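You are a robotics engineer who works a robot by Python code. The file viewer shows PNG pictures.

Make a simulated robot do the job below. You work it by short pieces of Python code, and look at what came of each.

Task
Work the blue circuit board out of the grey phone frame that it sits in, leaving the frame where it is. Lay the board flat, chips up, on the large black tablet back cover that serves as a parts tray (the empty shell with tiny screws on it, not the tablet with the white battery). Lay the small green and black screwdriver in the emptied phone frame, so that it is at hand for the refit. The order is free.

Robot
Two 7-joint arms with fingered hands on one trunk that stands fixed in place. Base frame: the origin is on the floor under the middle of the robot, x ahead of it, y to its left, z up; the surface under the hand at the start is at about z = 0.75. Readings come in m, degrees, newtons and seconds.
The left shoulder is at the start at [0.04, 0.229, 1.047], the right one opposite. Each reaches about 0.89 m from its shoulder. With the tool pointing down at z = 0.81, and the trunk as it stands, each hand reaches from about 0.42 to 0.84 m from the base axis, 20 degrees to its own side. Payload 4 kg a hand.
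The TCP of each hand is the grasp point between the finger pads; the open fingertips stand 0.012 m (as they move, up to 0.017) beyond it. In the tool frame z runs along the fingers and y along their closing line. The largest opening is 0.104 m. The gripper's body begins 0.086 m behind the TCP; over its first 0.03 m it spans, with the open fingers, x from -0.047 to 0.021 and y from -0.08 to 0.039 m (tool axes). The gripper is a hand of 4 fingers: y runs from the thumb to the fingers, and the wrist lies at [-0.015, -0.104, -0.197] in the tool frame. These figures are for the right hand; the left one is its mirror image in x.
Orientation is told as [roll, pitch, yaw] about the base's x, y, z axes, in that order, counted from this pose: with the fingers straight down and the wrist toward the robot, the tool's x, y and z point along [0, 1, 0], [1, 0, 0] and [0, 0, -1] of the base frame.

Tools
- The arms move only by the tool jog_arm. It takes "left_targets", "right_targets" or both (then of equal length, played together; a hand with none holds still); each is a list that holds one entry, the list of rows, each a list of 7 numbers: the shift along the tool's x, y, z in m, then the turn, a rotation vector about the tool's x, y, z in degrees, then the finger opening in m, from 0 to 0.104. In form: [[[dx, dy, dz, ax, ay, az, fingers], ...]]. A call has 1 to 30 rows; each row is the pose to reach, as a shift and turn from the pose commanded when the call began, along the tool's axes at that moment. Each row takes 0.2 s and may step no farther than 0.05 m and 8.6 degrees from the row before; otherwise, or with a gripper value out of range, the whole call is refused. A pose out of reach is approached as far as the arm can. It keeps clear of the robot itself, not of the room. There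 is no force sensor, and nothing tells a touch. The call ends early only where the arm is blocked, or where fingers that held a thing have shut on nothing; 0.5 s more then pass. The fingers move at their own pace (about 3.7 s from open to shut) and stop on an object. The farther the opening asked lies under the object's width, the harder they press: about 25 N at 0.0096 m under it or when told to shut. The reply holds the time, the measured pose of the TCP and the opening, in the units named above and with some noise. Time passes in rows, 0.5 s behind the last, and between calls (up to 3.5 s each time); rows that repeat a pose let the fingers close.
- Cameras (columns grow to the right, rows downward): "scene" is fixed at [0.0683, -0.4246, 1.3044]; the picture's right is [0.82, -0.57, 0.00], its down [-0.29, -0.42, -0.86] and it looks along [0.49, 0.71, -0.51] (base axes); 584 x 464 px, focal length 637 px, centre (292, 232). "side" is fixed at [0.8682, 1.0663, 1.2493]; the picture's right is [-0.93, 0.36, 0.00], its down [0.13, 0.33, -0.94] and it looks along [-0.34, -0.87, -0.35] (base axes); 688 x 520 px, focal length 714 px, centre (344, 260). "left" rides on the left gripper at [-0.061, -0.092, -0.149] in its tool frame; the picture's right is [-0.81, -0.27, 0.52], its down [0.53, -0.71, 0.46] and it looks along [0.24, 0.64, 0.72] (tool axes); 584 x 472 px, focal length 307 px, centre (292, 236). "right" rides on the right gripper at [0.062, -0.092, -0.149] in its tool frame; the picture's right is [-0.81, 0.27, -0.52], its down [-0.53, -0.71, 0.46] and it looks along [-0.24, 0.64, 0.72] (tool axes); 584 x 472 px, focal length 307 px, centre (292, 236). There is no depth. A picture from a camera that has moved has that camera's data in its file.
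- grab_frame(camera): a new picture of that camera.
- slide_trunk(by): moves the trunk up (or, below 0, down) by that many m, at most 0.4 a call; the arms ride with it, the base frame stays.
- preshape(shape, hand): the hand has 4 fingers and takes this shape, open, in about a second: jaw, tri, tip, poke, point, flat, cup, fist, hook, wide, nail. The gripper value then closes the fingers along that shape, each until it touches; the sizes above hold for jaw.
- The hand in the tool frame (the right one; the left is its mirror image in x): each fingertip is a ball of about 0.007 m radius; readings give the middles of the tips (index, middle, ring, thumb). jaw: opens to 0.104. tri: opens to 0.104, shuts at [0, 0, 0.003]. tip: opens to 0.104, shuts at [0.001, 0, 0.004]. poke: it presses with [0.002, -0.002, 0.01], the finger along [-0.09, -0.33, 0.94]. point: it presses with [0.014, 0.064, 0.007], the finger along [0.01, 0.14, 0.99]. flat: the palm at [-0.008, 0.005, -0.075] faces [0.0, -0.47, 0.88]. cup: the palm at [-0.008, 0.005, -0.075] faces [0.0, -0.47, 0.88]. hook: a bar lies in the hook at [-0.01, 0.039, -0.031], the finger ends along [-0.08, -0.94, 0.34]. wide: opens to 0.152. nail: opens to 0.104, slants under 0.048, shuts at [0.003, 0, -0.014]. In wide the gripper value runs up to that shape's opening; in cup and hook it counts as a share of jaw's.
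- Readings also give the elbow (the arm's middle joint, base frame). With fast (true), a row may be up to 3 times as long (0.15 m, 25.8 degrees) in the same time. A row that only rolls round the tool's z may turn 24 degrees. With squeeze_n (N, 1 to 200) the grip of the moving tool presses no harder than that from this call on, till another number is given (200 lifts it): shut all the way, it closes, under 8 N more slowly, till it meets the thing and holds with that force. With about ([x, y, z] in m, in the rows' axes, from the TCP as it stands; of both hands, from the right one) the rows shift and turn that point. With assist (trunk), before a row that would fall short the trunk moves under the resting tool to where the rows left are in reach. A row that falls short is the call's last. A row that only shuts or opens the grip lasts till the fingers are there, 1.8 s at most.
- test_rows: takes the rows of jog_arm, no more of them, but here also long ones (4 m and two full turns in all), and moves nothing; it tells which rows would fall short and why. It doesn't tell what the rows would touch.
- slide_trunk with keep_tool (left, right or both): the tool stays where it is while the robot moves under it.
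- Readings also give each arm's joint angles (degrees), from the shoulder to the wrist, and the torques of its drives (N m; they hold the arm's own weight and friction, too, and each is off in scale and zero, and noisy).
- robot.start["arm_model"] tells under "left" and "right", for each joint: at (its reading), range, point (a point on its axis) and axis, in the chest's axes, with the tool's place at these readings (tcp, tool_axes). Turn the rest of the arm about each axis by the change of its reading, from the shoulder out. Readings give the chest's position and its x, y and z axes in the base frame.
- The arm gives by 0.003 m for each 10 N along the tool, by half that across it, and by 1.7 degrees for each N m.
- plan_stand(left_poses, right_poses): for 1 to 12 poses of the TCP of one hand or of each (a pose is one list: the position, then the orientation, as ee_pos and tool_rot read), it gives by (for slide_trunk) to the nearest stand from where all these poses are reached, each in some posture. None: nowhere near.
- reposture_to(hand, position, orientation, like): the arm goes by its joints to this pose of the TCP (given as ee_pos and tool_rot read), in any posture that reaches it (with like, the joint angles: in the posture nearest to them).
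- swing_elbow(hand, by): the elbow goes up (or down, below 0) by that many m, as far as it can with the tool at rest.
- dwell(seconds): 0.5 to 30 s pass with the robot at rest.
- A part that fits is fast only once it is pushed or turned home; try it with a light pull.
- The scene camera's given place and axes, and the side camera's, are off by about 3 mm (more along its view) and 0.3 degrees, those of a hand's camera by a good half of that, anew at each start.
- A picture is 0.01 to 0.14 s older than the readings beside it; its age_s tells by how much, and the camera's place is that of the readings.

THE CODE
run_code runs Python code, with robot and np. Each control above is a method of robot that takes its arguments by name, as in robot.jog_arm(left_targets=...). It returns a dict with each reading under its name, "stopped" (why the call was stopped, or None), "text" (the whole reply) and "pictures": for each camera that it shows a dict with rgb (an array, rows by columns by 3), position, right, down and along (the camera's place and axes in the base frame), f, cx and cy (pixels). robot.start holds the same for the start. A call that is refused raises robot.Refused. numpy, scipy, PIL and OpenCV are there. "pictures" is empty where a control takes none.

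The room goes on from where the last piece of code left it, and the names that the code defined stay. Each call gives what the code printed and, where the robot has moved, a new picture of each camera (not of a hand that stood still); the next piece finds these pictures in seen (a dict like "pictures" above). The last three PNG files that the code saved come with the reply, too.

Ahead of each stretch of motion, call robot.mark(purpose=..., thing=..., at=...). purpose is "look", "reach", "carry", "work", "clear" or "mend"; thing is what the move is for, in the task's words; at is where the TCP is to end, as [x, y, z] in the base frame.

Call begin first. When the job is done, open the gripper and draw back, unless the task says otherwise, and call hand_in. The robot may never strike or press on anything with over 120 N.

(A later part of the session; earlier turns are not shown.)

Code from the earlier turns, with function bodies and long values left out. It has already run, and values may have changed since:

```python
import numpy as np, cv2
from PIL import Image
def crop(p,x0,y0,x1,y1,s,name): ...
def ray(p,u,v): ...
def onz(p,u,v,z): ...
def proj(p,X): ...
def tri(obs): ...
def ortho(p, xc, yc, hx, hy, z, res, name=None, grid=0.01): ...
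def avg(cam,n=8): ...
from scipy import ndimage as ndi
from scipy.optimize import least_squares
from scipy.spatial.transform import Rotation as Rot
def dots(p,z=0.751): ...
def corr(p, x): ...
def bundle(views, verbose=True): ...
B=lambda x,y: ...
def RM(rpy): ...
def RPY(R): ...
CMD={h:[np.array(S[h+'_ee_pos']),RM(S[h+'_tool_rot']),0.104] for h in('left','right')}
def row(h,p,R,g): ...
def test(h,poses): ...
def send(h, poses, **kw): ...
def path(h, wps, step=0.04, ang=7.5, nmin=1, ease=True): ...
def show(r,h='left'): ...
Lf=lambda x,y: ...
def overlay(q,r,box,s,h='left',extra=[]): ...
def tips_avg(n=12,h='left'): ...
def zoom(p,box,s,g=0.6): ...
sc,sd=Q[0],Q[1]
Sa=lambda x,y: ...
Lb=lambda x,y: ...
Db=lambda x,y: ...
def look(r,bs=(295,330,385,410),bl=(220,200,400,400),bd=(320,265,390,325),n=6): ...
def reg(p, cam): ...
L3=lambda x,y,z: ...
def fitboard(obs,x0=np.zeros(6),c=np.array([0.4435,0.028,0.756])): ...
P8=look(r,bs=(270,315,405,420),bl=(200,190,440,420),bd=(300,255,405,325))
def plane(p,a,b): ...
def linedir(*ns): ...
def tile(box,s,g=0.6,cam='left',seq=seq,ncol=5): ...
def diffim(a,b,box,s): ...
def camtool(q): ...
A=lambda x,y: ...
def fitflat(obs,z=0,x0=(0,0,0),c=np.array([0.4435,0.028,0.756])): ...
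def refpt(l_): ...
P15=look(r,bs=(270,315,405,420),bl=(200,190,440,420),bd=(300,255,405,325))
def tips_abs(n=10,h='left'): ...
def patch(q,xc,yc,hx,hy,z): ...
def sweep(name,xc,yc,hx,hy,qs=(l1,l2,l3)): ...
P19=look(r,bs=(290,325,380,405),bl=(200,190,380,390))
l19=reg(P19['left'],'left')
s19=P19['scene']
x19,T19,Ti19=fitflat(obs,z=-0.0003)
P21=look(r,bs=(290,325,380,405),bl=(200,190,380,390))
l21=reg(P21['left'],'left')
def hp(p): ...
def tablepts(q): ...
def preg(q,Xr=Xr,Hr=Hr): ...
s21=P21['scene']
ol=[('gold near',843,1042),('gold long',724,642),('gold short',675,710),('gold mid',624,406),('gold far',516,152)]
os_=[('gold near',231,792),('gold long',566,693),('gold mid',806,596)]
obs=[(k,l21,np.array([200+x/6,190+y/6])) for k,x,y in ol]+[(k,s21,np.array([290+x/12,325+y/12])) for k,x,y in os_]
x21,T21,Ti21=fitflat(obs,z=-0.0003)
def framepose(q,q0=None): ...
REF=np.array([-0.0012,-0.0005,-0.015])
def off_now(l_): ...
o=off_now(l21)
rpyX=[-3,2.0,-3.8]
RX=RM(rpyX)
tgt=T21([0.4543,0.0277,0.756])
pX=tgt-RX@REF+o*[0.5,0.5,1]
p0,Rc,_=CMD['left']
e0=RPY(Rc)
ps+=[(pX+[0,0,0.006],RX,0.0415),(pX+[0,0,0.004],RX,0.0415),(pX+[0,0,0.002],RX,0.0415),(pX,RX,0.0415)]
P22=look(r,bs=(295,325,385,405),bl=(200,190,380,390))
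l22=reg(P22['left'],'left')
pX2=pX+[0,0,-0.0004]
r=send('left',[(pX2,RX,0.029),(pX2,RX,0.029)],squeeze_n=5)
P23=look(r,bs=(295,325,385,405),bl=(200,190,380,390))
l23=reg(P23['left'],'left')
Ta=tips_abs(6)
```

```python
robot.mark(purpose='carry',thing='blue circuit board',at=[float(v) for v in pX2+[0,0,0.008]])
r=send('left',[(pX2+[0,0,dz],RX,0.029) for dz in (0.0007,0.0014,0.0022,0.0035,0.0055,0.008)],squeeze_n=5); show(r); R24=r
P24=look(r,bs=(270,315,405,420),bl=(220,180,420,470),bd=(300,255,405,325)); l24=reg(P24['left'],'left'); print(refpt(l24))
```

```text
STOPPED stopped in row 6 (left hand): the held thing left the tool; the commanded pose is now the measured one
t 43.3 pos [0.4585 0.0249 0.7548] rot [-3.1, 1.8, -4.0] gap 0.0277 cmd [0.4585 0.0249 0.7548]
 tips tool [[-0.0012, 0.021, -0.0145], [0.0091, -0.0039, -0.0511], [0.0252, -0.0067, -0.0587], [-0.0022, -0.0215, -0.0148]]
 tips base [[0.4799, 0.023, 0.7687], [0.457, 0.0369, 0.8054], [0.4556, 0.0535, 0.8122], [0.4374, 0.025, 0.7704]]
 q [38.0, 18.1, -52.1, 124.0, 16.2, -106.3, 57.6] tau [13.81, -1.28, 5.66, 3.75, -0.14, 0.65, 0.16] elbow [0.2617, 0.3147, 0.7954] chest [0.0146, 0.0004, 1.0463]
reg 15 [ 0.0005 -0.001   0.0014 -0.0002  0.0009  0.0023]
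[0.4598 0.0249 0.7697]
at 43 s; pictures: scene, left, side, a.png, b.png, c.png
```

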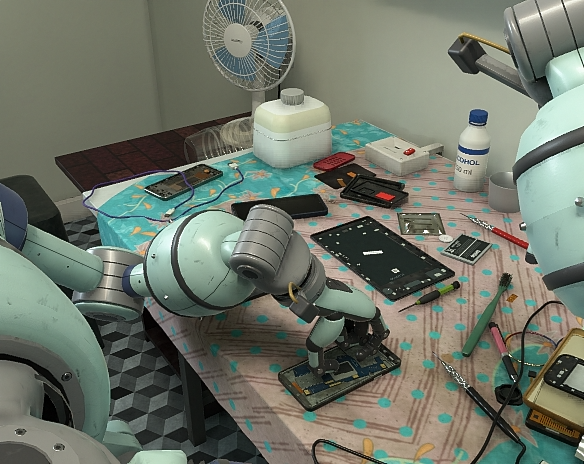

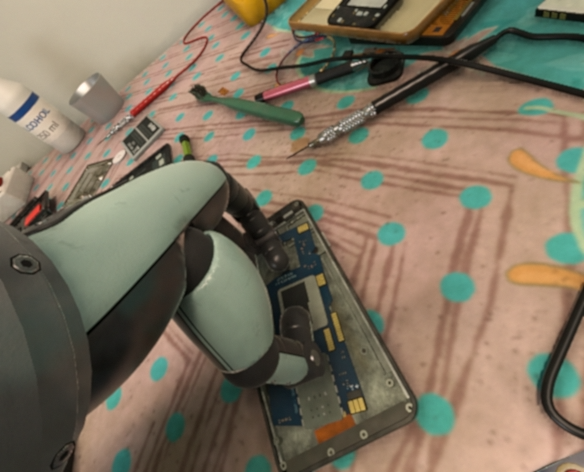

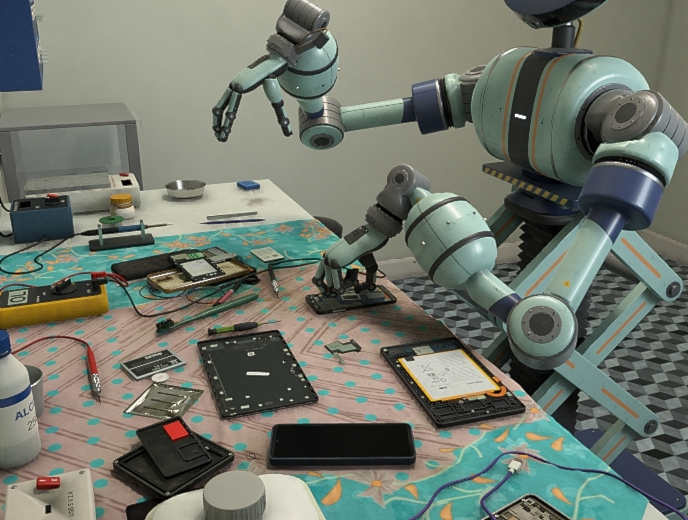

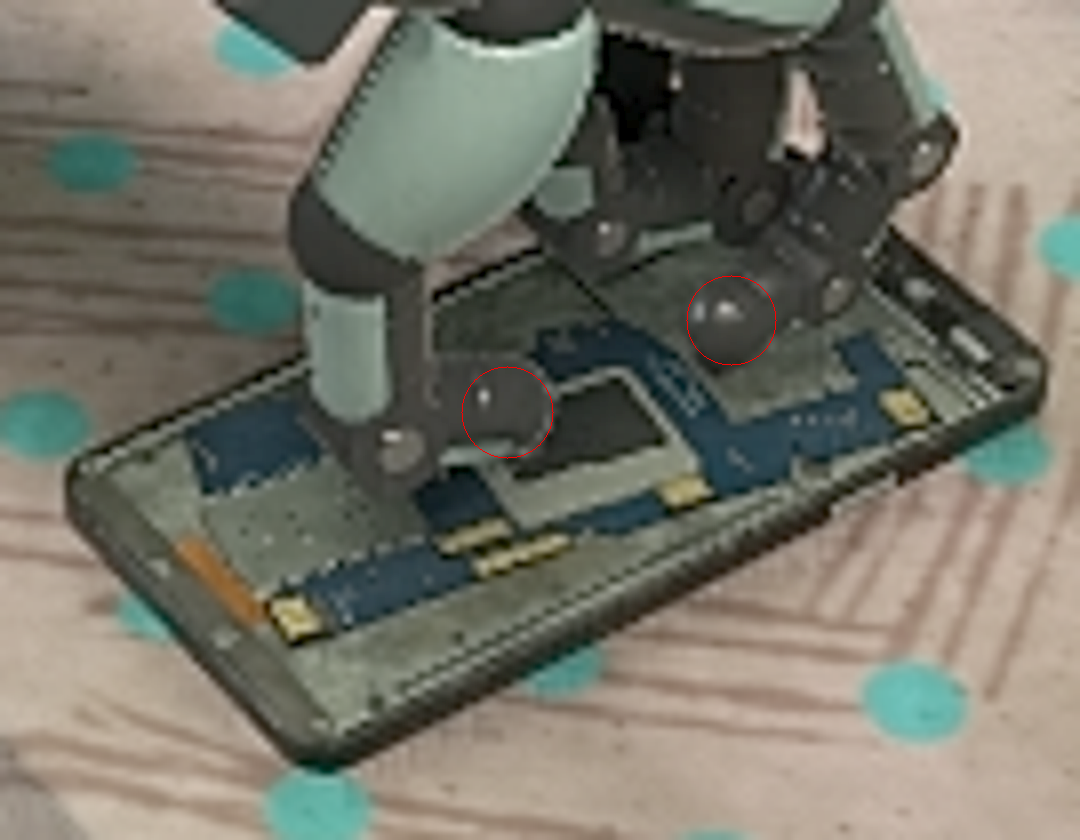

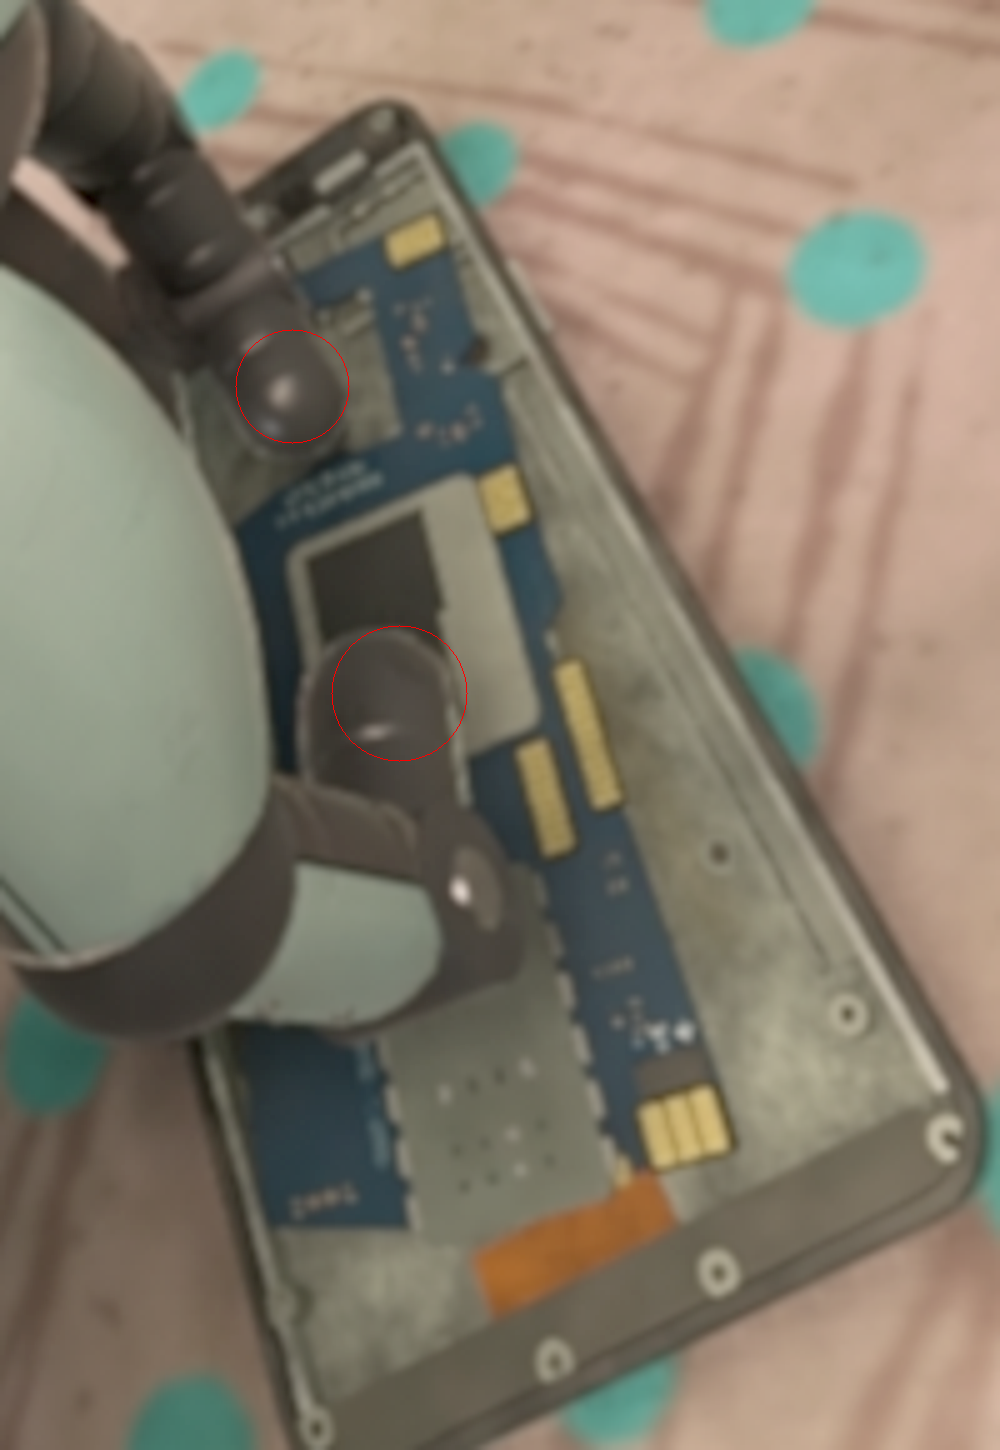

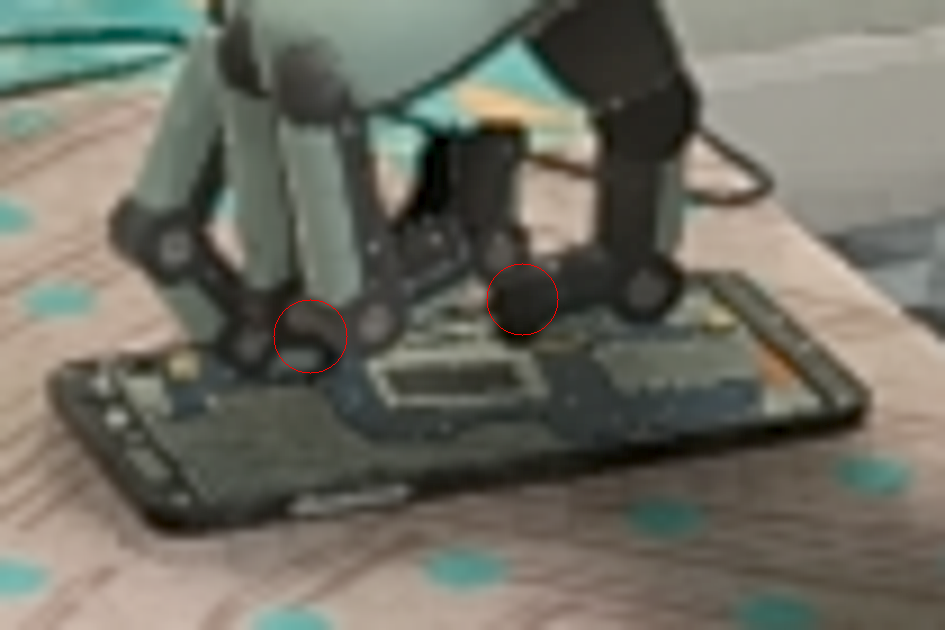

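```python
s24=P24['scene']
ol=[('gold near',685,1127),('gold long',588,735),('gold short',546,798),('gold mid',503,499),('gold far',416,242)]
os_=[('gold near',293,617),('gold long',521,554),('gold mid',683,491),('gold far',903,407)]
obs=[(k,l24,np.array([220+x/5,180+y/5])) for k,x,y in ol]+[(k,s24,np.array([270+x/8,315+y/8])) for k,x,y in os_]
x24,T24,Ti24=fitflat(obs,z=-0.0003); print(framepose(s24))
o=off_now(l24); print(o)
NI=np.array([-0.0015,0.0227,-0.0068]); rp=[-6,7,-4]; RP=RM(rp)
a=T24([0.478,0.042,0.756]); a[2]=0.7543
b=np.array([0.4695,0.046,0.7543])
ta=a-RP@NI+o; tb_=b-RP@NI+o; print(a,ta,tb_)
test('left',[[*(ta+[0,0,0.005]),*rp],[*ta,*rp],[*tb_,*rp]])
```

```text
shift [ 0.0016 -0.0021] yaw -10.673094569692843 rms 0.4190248706951963
[ 2.4853 -1.2107 -0.9594]
[-0.0014 -0.0004  0.0001]
[0.4816 0.0333 0.7543] [0.457  0.0354 0.7503] [0.4448 0.048  0.7503]
every row is in reach
left fingertips at the last pose, as now bent (base frame): [[0.466, 0.046, 0.762], [0.447, 0.062, 0.8], [0.446, 0.079, 0.806], [0.424, 0.049, 0.768]]
at 43 s; pictures: scene, side
```

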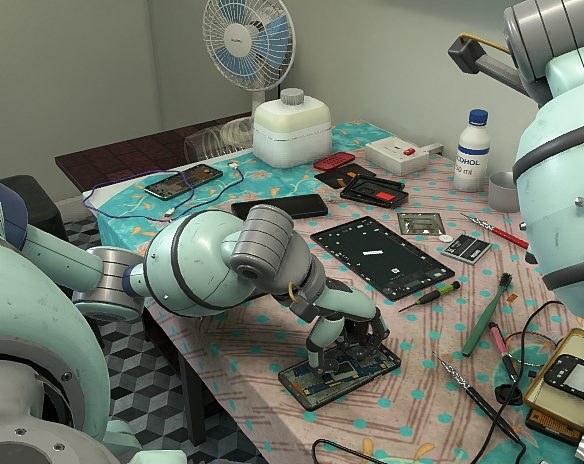

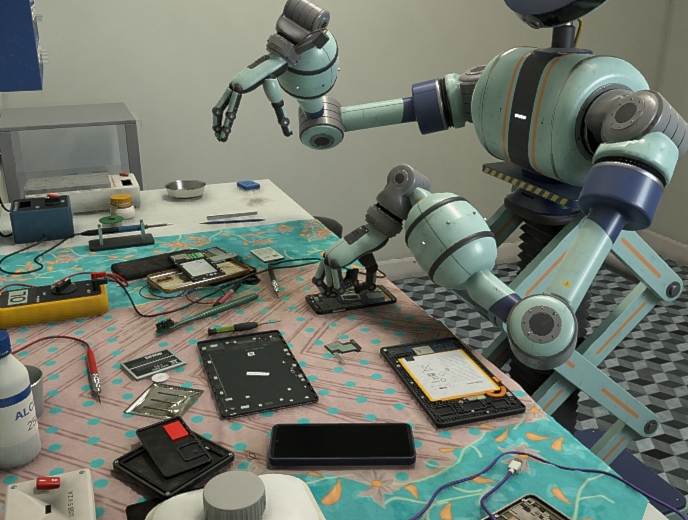

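```python
robot.mark(purpose='work',thing='blue circuit board',at=[float(v) for v in tb_])
p0,Rc,_=CMD['left']; e0=RPY(Rc)
ps=[]
for t,dz in ((0.3,0.0060),(0.7,0.0055),(1.0,0.004)):
    q=p0+(ta-p0)*t; q[2]=ta[2]+dz; ps.append((q,RM(e0+(np.array(rp)-e0)*t),0.040))
ps+=[(ta+[0,0,0.0015],RP,0.040),(ta,RP,0.040)]
for tx,ty in ((0.2,0.05),(0.4,0.2),(0.6,0.42),(0.8,0.7),(1,1)):
    ps.append((ta+(tb_-ta)*[tx,ty,0],RP,0.040))
r=send('left',ps,squeeze_n=5); show(r); R25=r
P25=look(r,bs=(270,315,405,420),bl=(230,180,470,470),bd=(300,255,405,325)); l25=reg(P25['left'],'left'); print(refpt(l25), framepose(P25['scene']))
```

```text
t 45.6 pos [0.4442 0.048  0.751 ] rot [-6.2, 6.7, -3.6] gap 0.041 cmd [0.4448 0.048  0.7503]
 tips tool [[-0.0014, 0.0268, -0.0144], [0.0091, -0.003, -0.0466], [0.0254, -0.0068, -0.0552], [-0.0014, -0.0289, -0.0144]]
 tips base [[0.4725, 0.0464, 0.7622], [0.4474, 0.0619, 0.7964], [0.4455, 0.0792, 0.8036], [0.4172, 0.0499, 0.7687]]
 q [35.0, 21.2, -46.7, 126.2, 23.0, -106.6, 57.1] tau [13.94, -0.07, 5.4, 3.79, 0.01, 0.48, 0.14] elbow [0.2465, 0.3315, 0.79] chest [0.0144, 0.0005, 1.0463]
reg 22 [0.0006 0.0003 0.0007 0.0006 0.0002 0.0019]
[0.4477 0.0488 0.7658] [0.5229 3.6489 0.9957]
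at 46 s; pictures: scene, left, side, a.png, b.png, c.png
```

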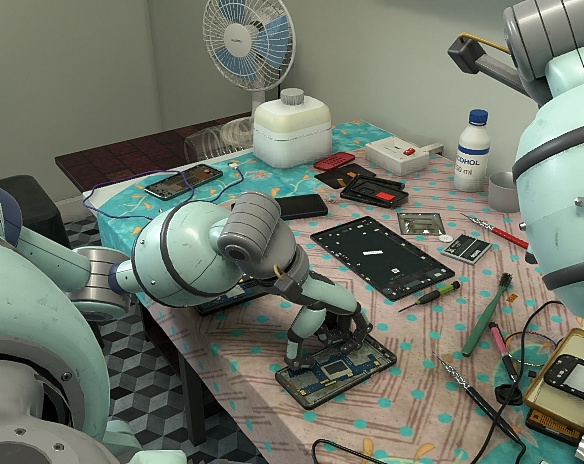

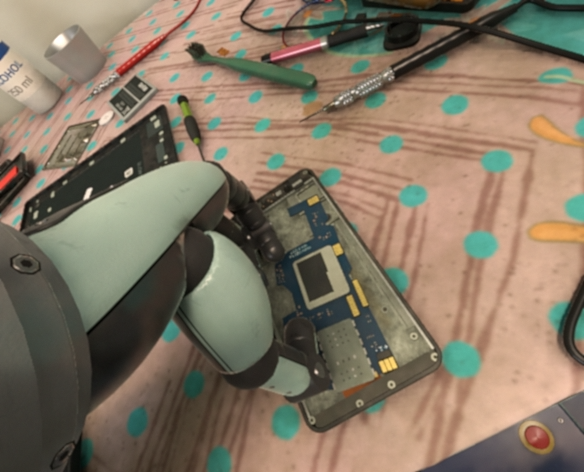

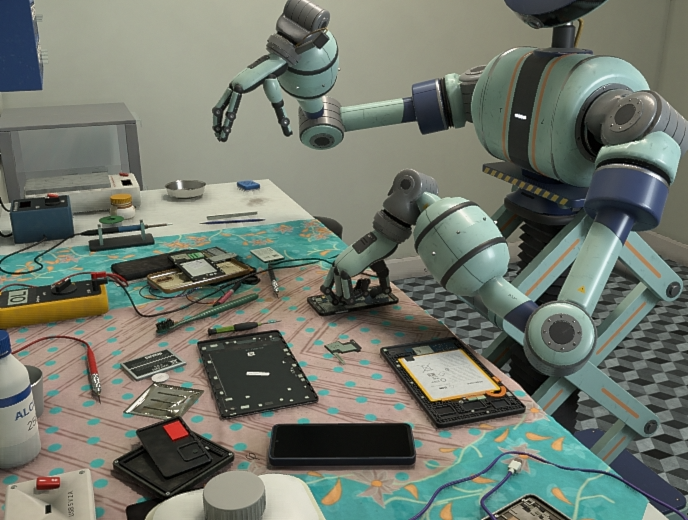

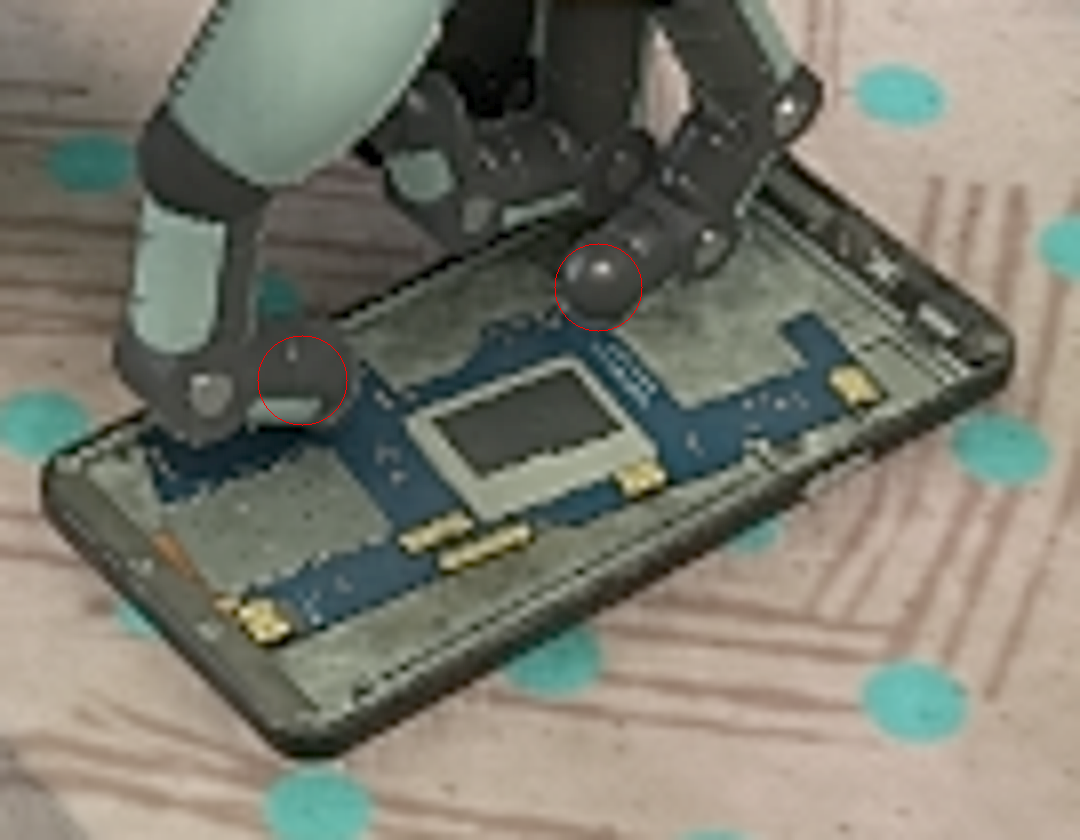

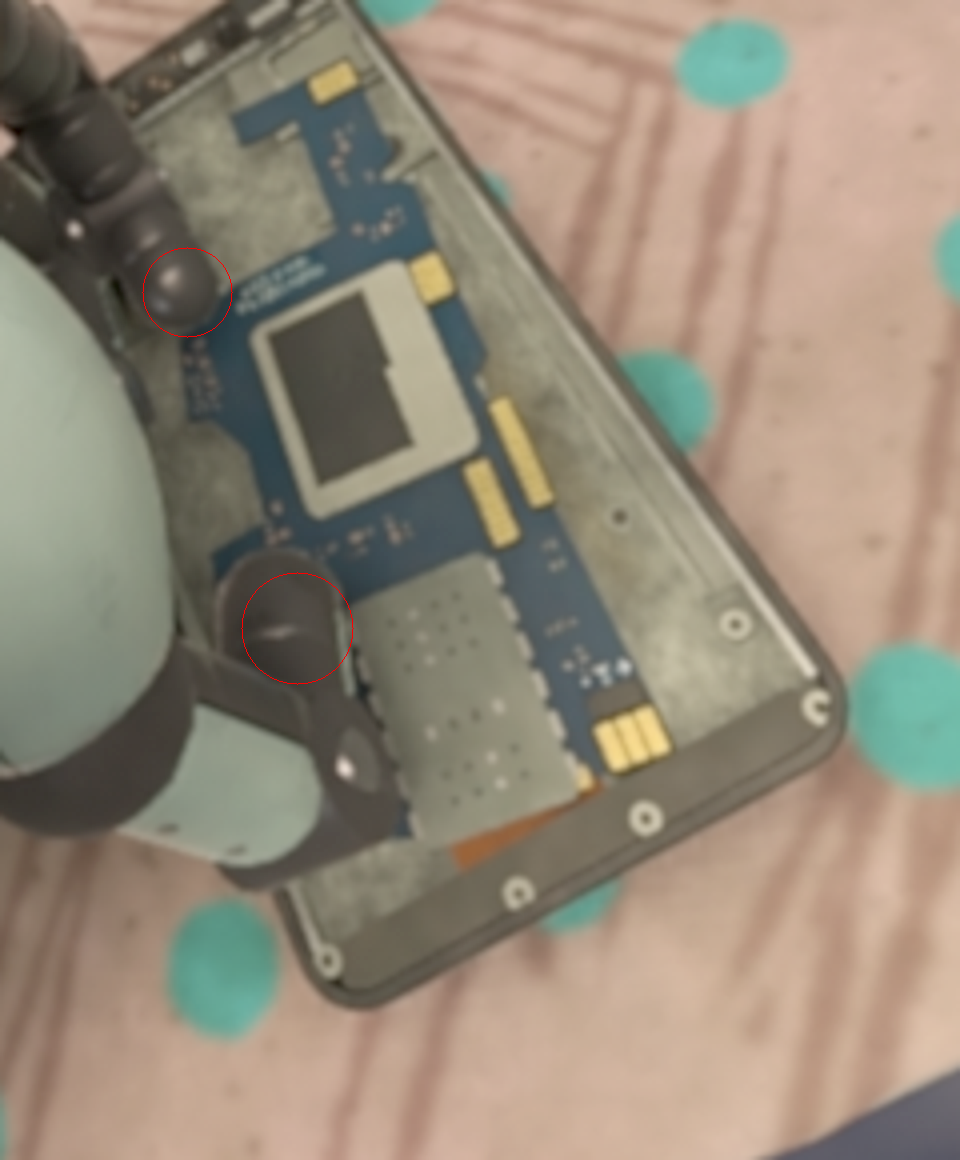

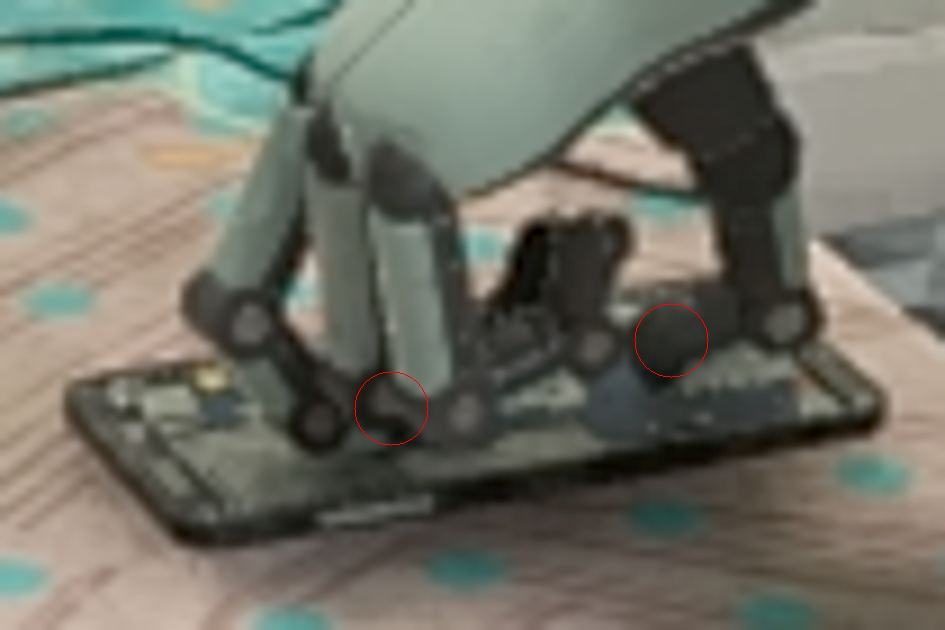

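```python
s25=P25['scene']
ol=[('gold near',632,739),('gold long',521,452),('gold short',492,503),('gold mid',432,278),('gold far',333,83),('chip c',416,445),('chip c1',320,486)]
os_=[('gold near',262,622),('gold long',486,549),('gold short',436,533),('gold mid',640,479),('gold far',855,386),('chip c',479,480),('chip c1',432,421)]
obs=[(k,l25,np.array([230+x/4,180+y/4])) for k,x,y in ol]+[(k,s25,np.array([270+x/8,315+y/8])) for k,x,y in os_]
x25,T25,Ti25=fitflat(obs,z=-0.0003)
def FT(f): return lambda X:Rot.from_euler('z',f[2],degrees=True).apply(np.array(X)-[0.45,0.031,0])+[0.45+f[0]*.001,0.031+f[1]*.001,0]
F25=FT(framepose(s25))
for n,X in [('edge .448',[0.448,0.0085,0.7555]),('edge .46',[0.46,0.0085,0.7555]),('shield L',[0.448,0.0407,0.7555]),('notch',[0.444,0.0474,0.7555]),('NL',[0.3968,0.0571,0.7555]),('NR',[0.391,0.0085,0.7555])]: print(n,T25(X))
print('walls',F25([0.445,-0.0011,0]),F25([0.445,0.064,0]),F25([0.396,0.064,0]),F25([0.3857,0.015,0]))
print(off_now(l25))
Image.fromarray(np.hstack([ortho(l25,0.45,0.035,0.085,0.045,0.7555,0.00018),ortho(s25,0.45,0.035,0.085,0.045,0.7555,0.00018)])).save('a.png')
```

```text
shift [-0.003   0.0029] yaw -7.1979385201370745 rms 0.3284371635870158
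edge .448 [0.4425 0.011  0.7552]
edge .46 [0.4544 0.0095 0.7552]
shield L [0.4465 0.0429 0.7552]
notch [0.4434 0.0501 0.7552]
NL [0.3978 0.0656 0.7552]
NR [0.3859 0.0181 0.7552]
walls [0.4461 0.0025 0.    ] [0.445  0.0676 0.    ] [0.396  0.0667 0.    ] [0.3865 0.0175 0.    ]
[-0.0015 -0.0004 -0.0005]
at 46 s; pictures: a.png
```

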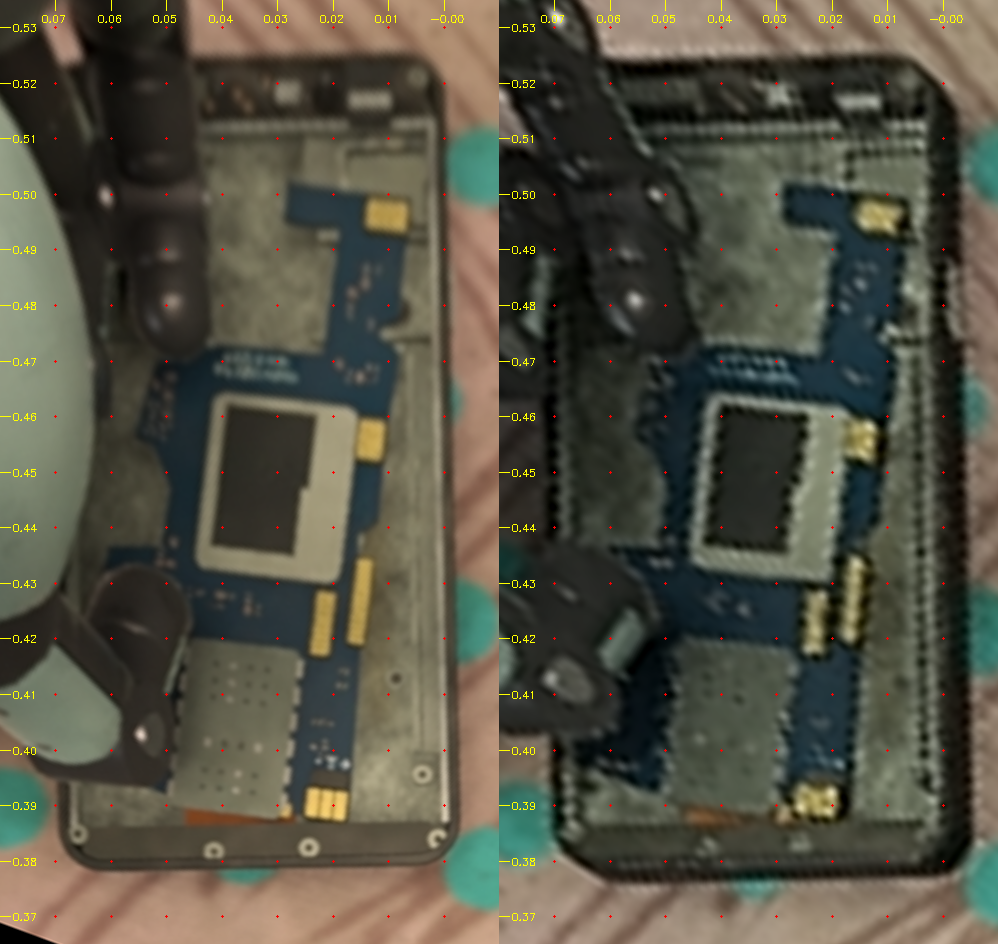

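```python
rp=[0,4,-92]; RP=RM(rp)
tgt=np.array([0.4440,0.0340,0.7680]); pA=tgt-RP@REF
robot.mark(purpose='mend',thing='blue circuit board',at=[float(v) for v in pA])
p0,Rc,_=CMD['left']; first=(p0+[0.001,0,0.006],Rc,0.040)
sv=CMD['left']; CMD['left']=list(first)
ps=path('left',[(pA+[0,0.006,0.013],[-2,5,-50],0.036),(pA+[0,0,0.005],[0,4,-88],0.036),(pA,rp,0.036)],step=0.005,ang=8.0)
CMD['left']=sv
ps=[first]+[(p,R,0.036) for p,R,_ in ps]; print(len(ps))
r=send('left',ps,squeeze_n=5); show(r); R26=r
P26=look(r); l26=reg(P26['left'],'left'); print(refpt(l26),Ti25(refpt(l26)),off_now(l26))
```

```text
15
t 48.9 pos [0.4438 0.0349 0.7537] rot [-0.2, 3.8, -92.0] gap 0.0357 cmd [0.4452 0.0345 0.753 ]
 tips tool [[-0.0024, 0.0249, -0.0147], [0.0089, -0.005, -0.0475], [0.0254, -0.0068, -0.0552], [-0.0012, -0.0248, -0.0152]]
 tips base [[0.4406, 0.0092, 0.7667], [0.4529, 0.0364, 0.8014], [0.4695, 0.0371, 0.8091], [0.4435, 0.0587, 0.7705]]
 q [46.6, 27.3, -49.2, 109.4, 72.9, -86.1, -28.6] tau [17.82, 0.36, 6.65, 3.13, 0.64, 0.6, 0.14] elbow [0.2825, 0.3656, 0.8462] chest [0.0146, 0.0004, 1.0463]
reg 9 [ 0.0004  0.0001  0.0001 -0.0002  0.0007 -0.0002]
[0.4436 0.0333 0.7679] [0.4463 0.0308 0.7682] [0.0004 0.0007 0.0001]
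at 49 s; pictures: scene, left, side, a.png, b.png, c.png
```

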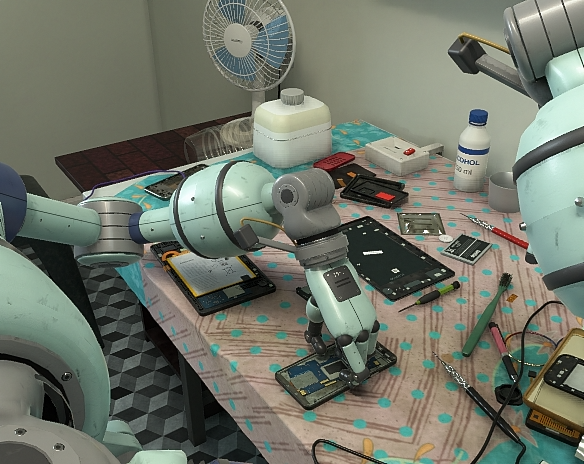

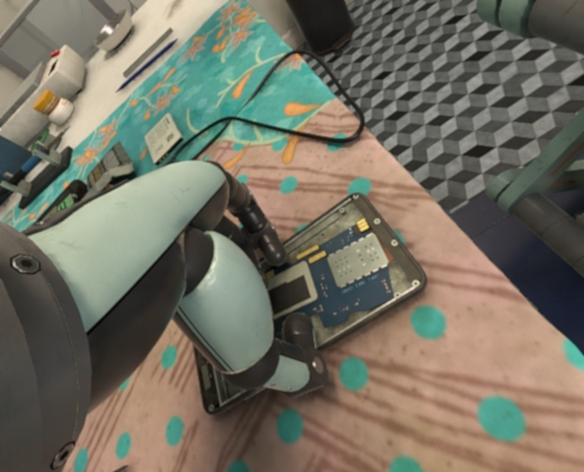

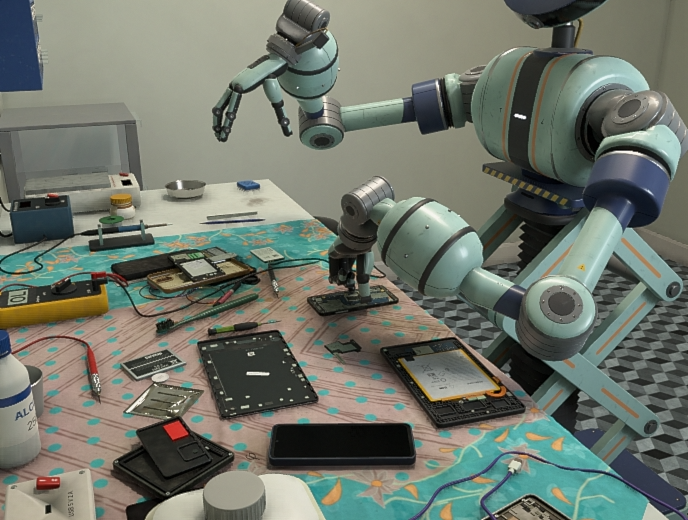

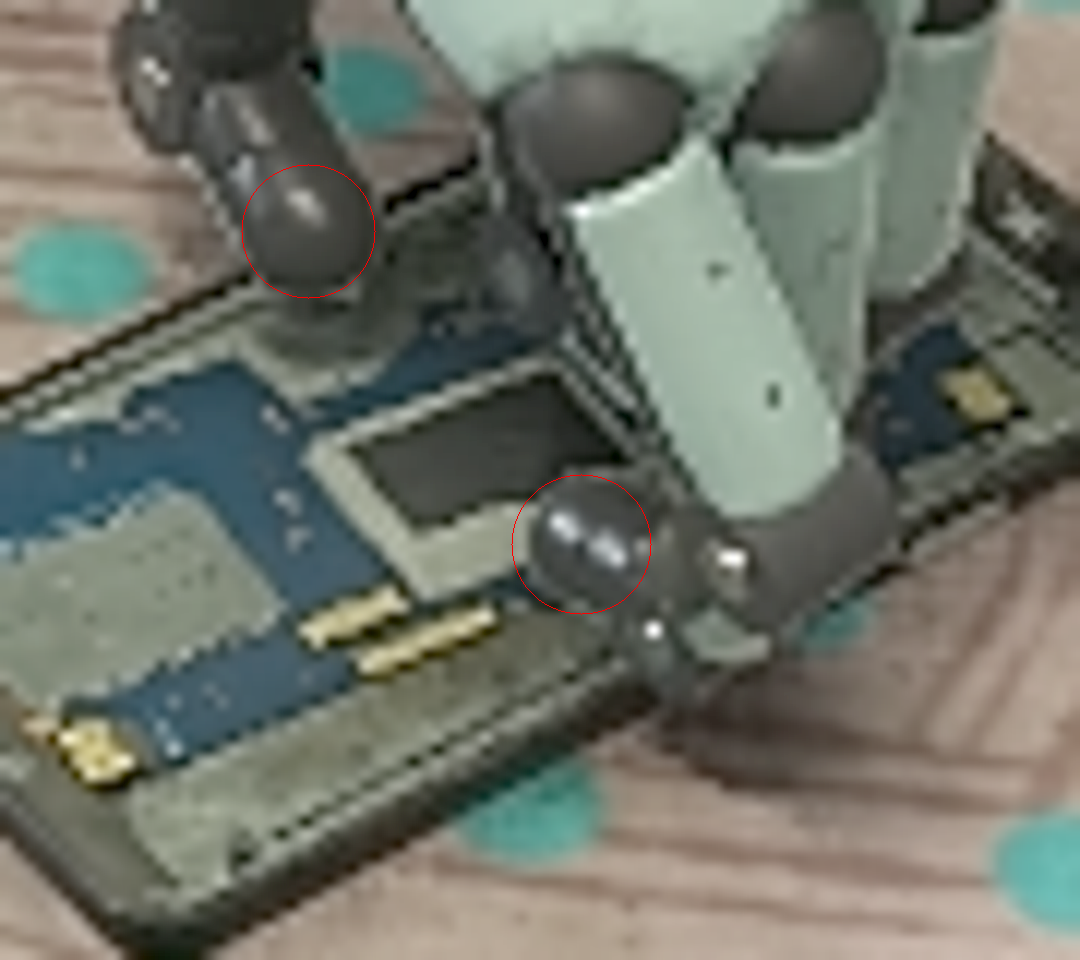

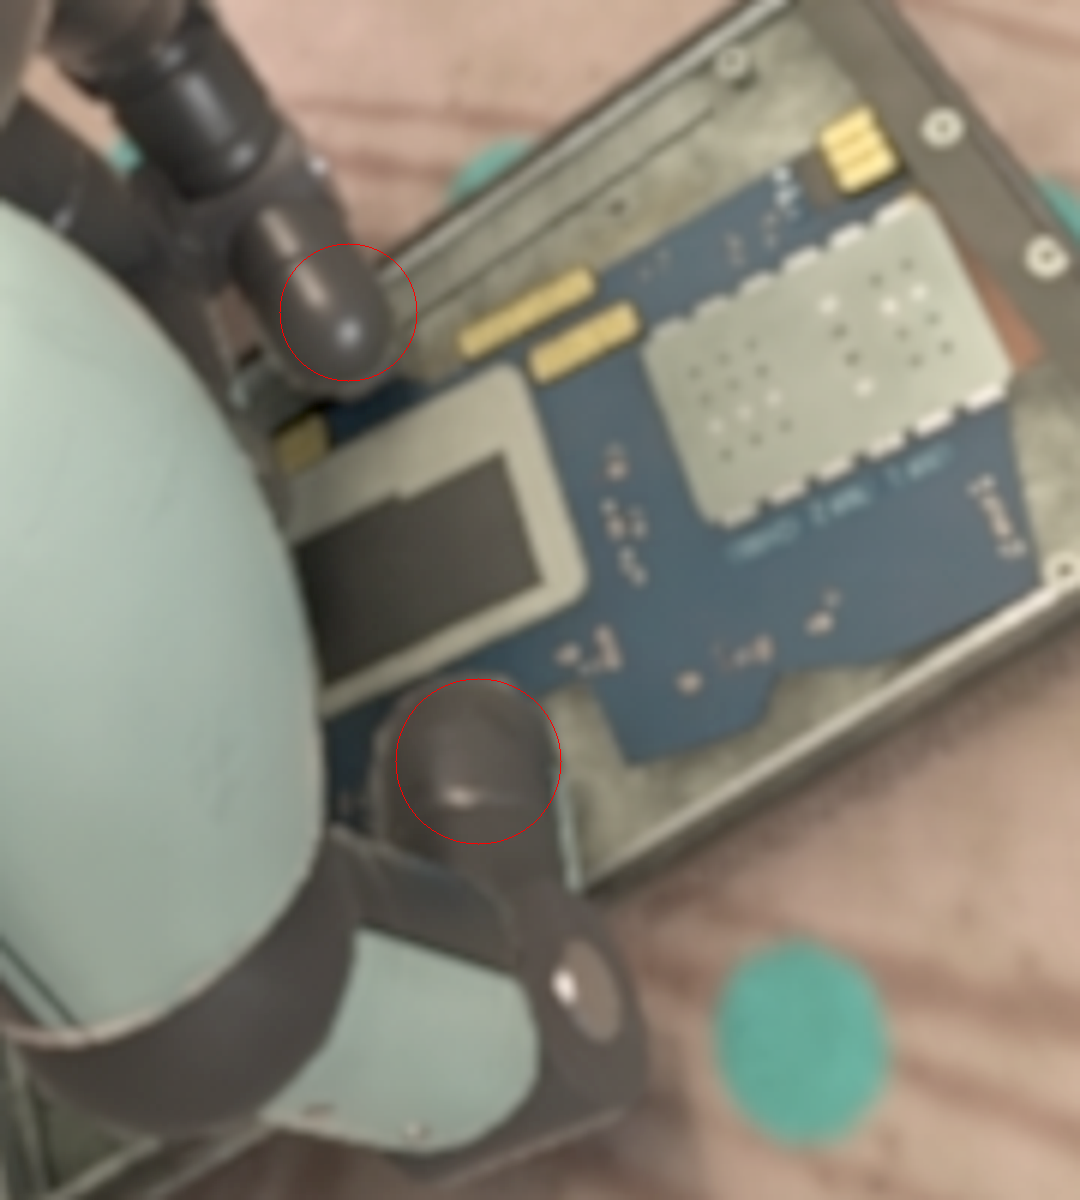

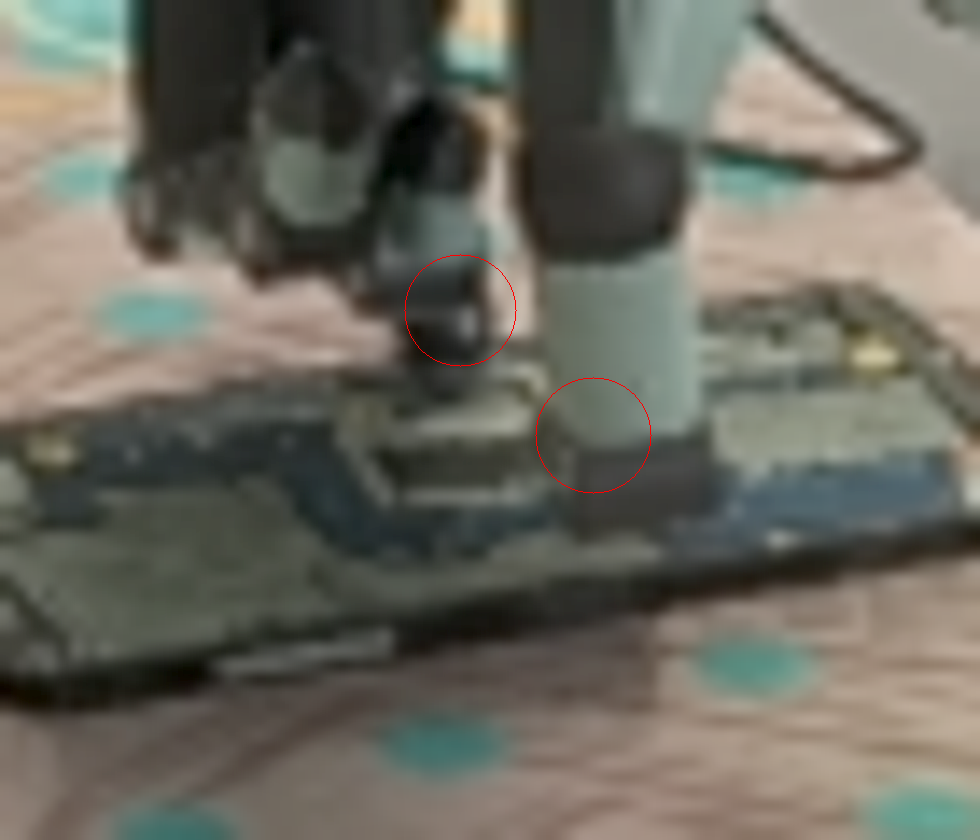

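```python
robot.mark(purpose='work',thing='blue circuit board',at=[float(v) for v in pA+[0.002,0.0105,-0.002]])
ps=[(pA+np.array(d),RP,0.036) for d in [(0,0.001,-0.0017),(0,0.003,-0.002),(0.0005,0.0055,-0.002),(0.0012,0.008,-0.002),(0.002,0.0105,-0.002)]]
r=send('left',ps); show(r); R27=r
P27=look(r,bs=(270,315,405,420)); l27=reg(P27['left'],'left'); print(refpt(l27),off_now(l27),framepose(P27['scene']))
Image.fromarray(np.hstack([ortho(l27,0.45,0.035,0.085,0.045,0.7555,0.00018),ortho(P27['scene'],0.45,0.035,0.085,0.045,0.7555,0.00018)])).save('c.png')
```

```text
t 50.1 pos [0.4463 0.0448 0.7515] rot [-0.2, 3.8, -91.9] gap 0.036 cmd [0.4472 0.045  0.751 ]
 tips tool [[-0.0024, 0.0249, -0.0147], [0.0089, -0.005, -0.0475], [0.0254, -0.0068, -0.0552], [-0.0012, -0.0248, -0.0152]]
 tips base [[0.4431, 0.0191, 0.7645], [0.4554, 0.0463, 0.7992], [0.472, 0.0471, 0.8069], [0.4459, 0.0686, 0.7683]]
 q [46.1, 28.7, -48.5, 109.6, 73.6, -85.9, -29.7] tau [15.76, 1.73, 6.68, 2.88, 0.72, 0.64, 0.09] elbow [0.2791, 0.374, 0.8429] chest [0.0146, 0.0004, 1.0463]
reg 11 [-0.     -0.0003  0.001   0.0008  0.0005 -0.0001]
[0.4453 0.0441 0.7662] [ 0.0007  0.0004 -0.0002] [0.778  5.9441 1.3134]
at 50 s; pictures: scene, left, side, a.png, b.png, c.png
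```

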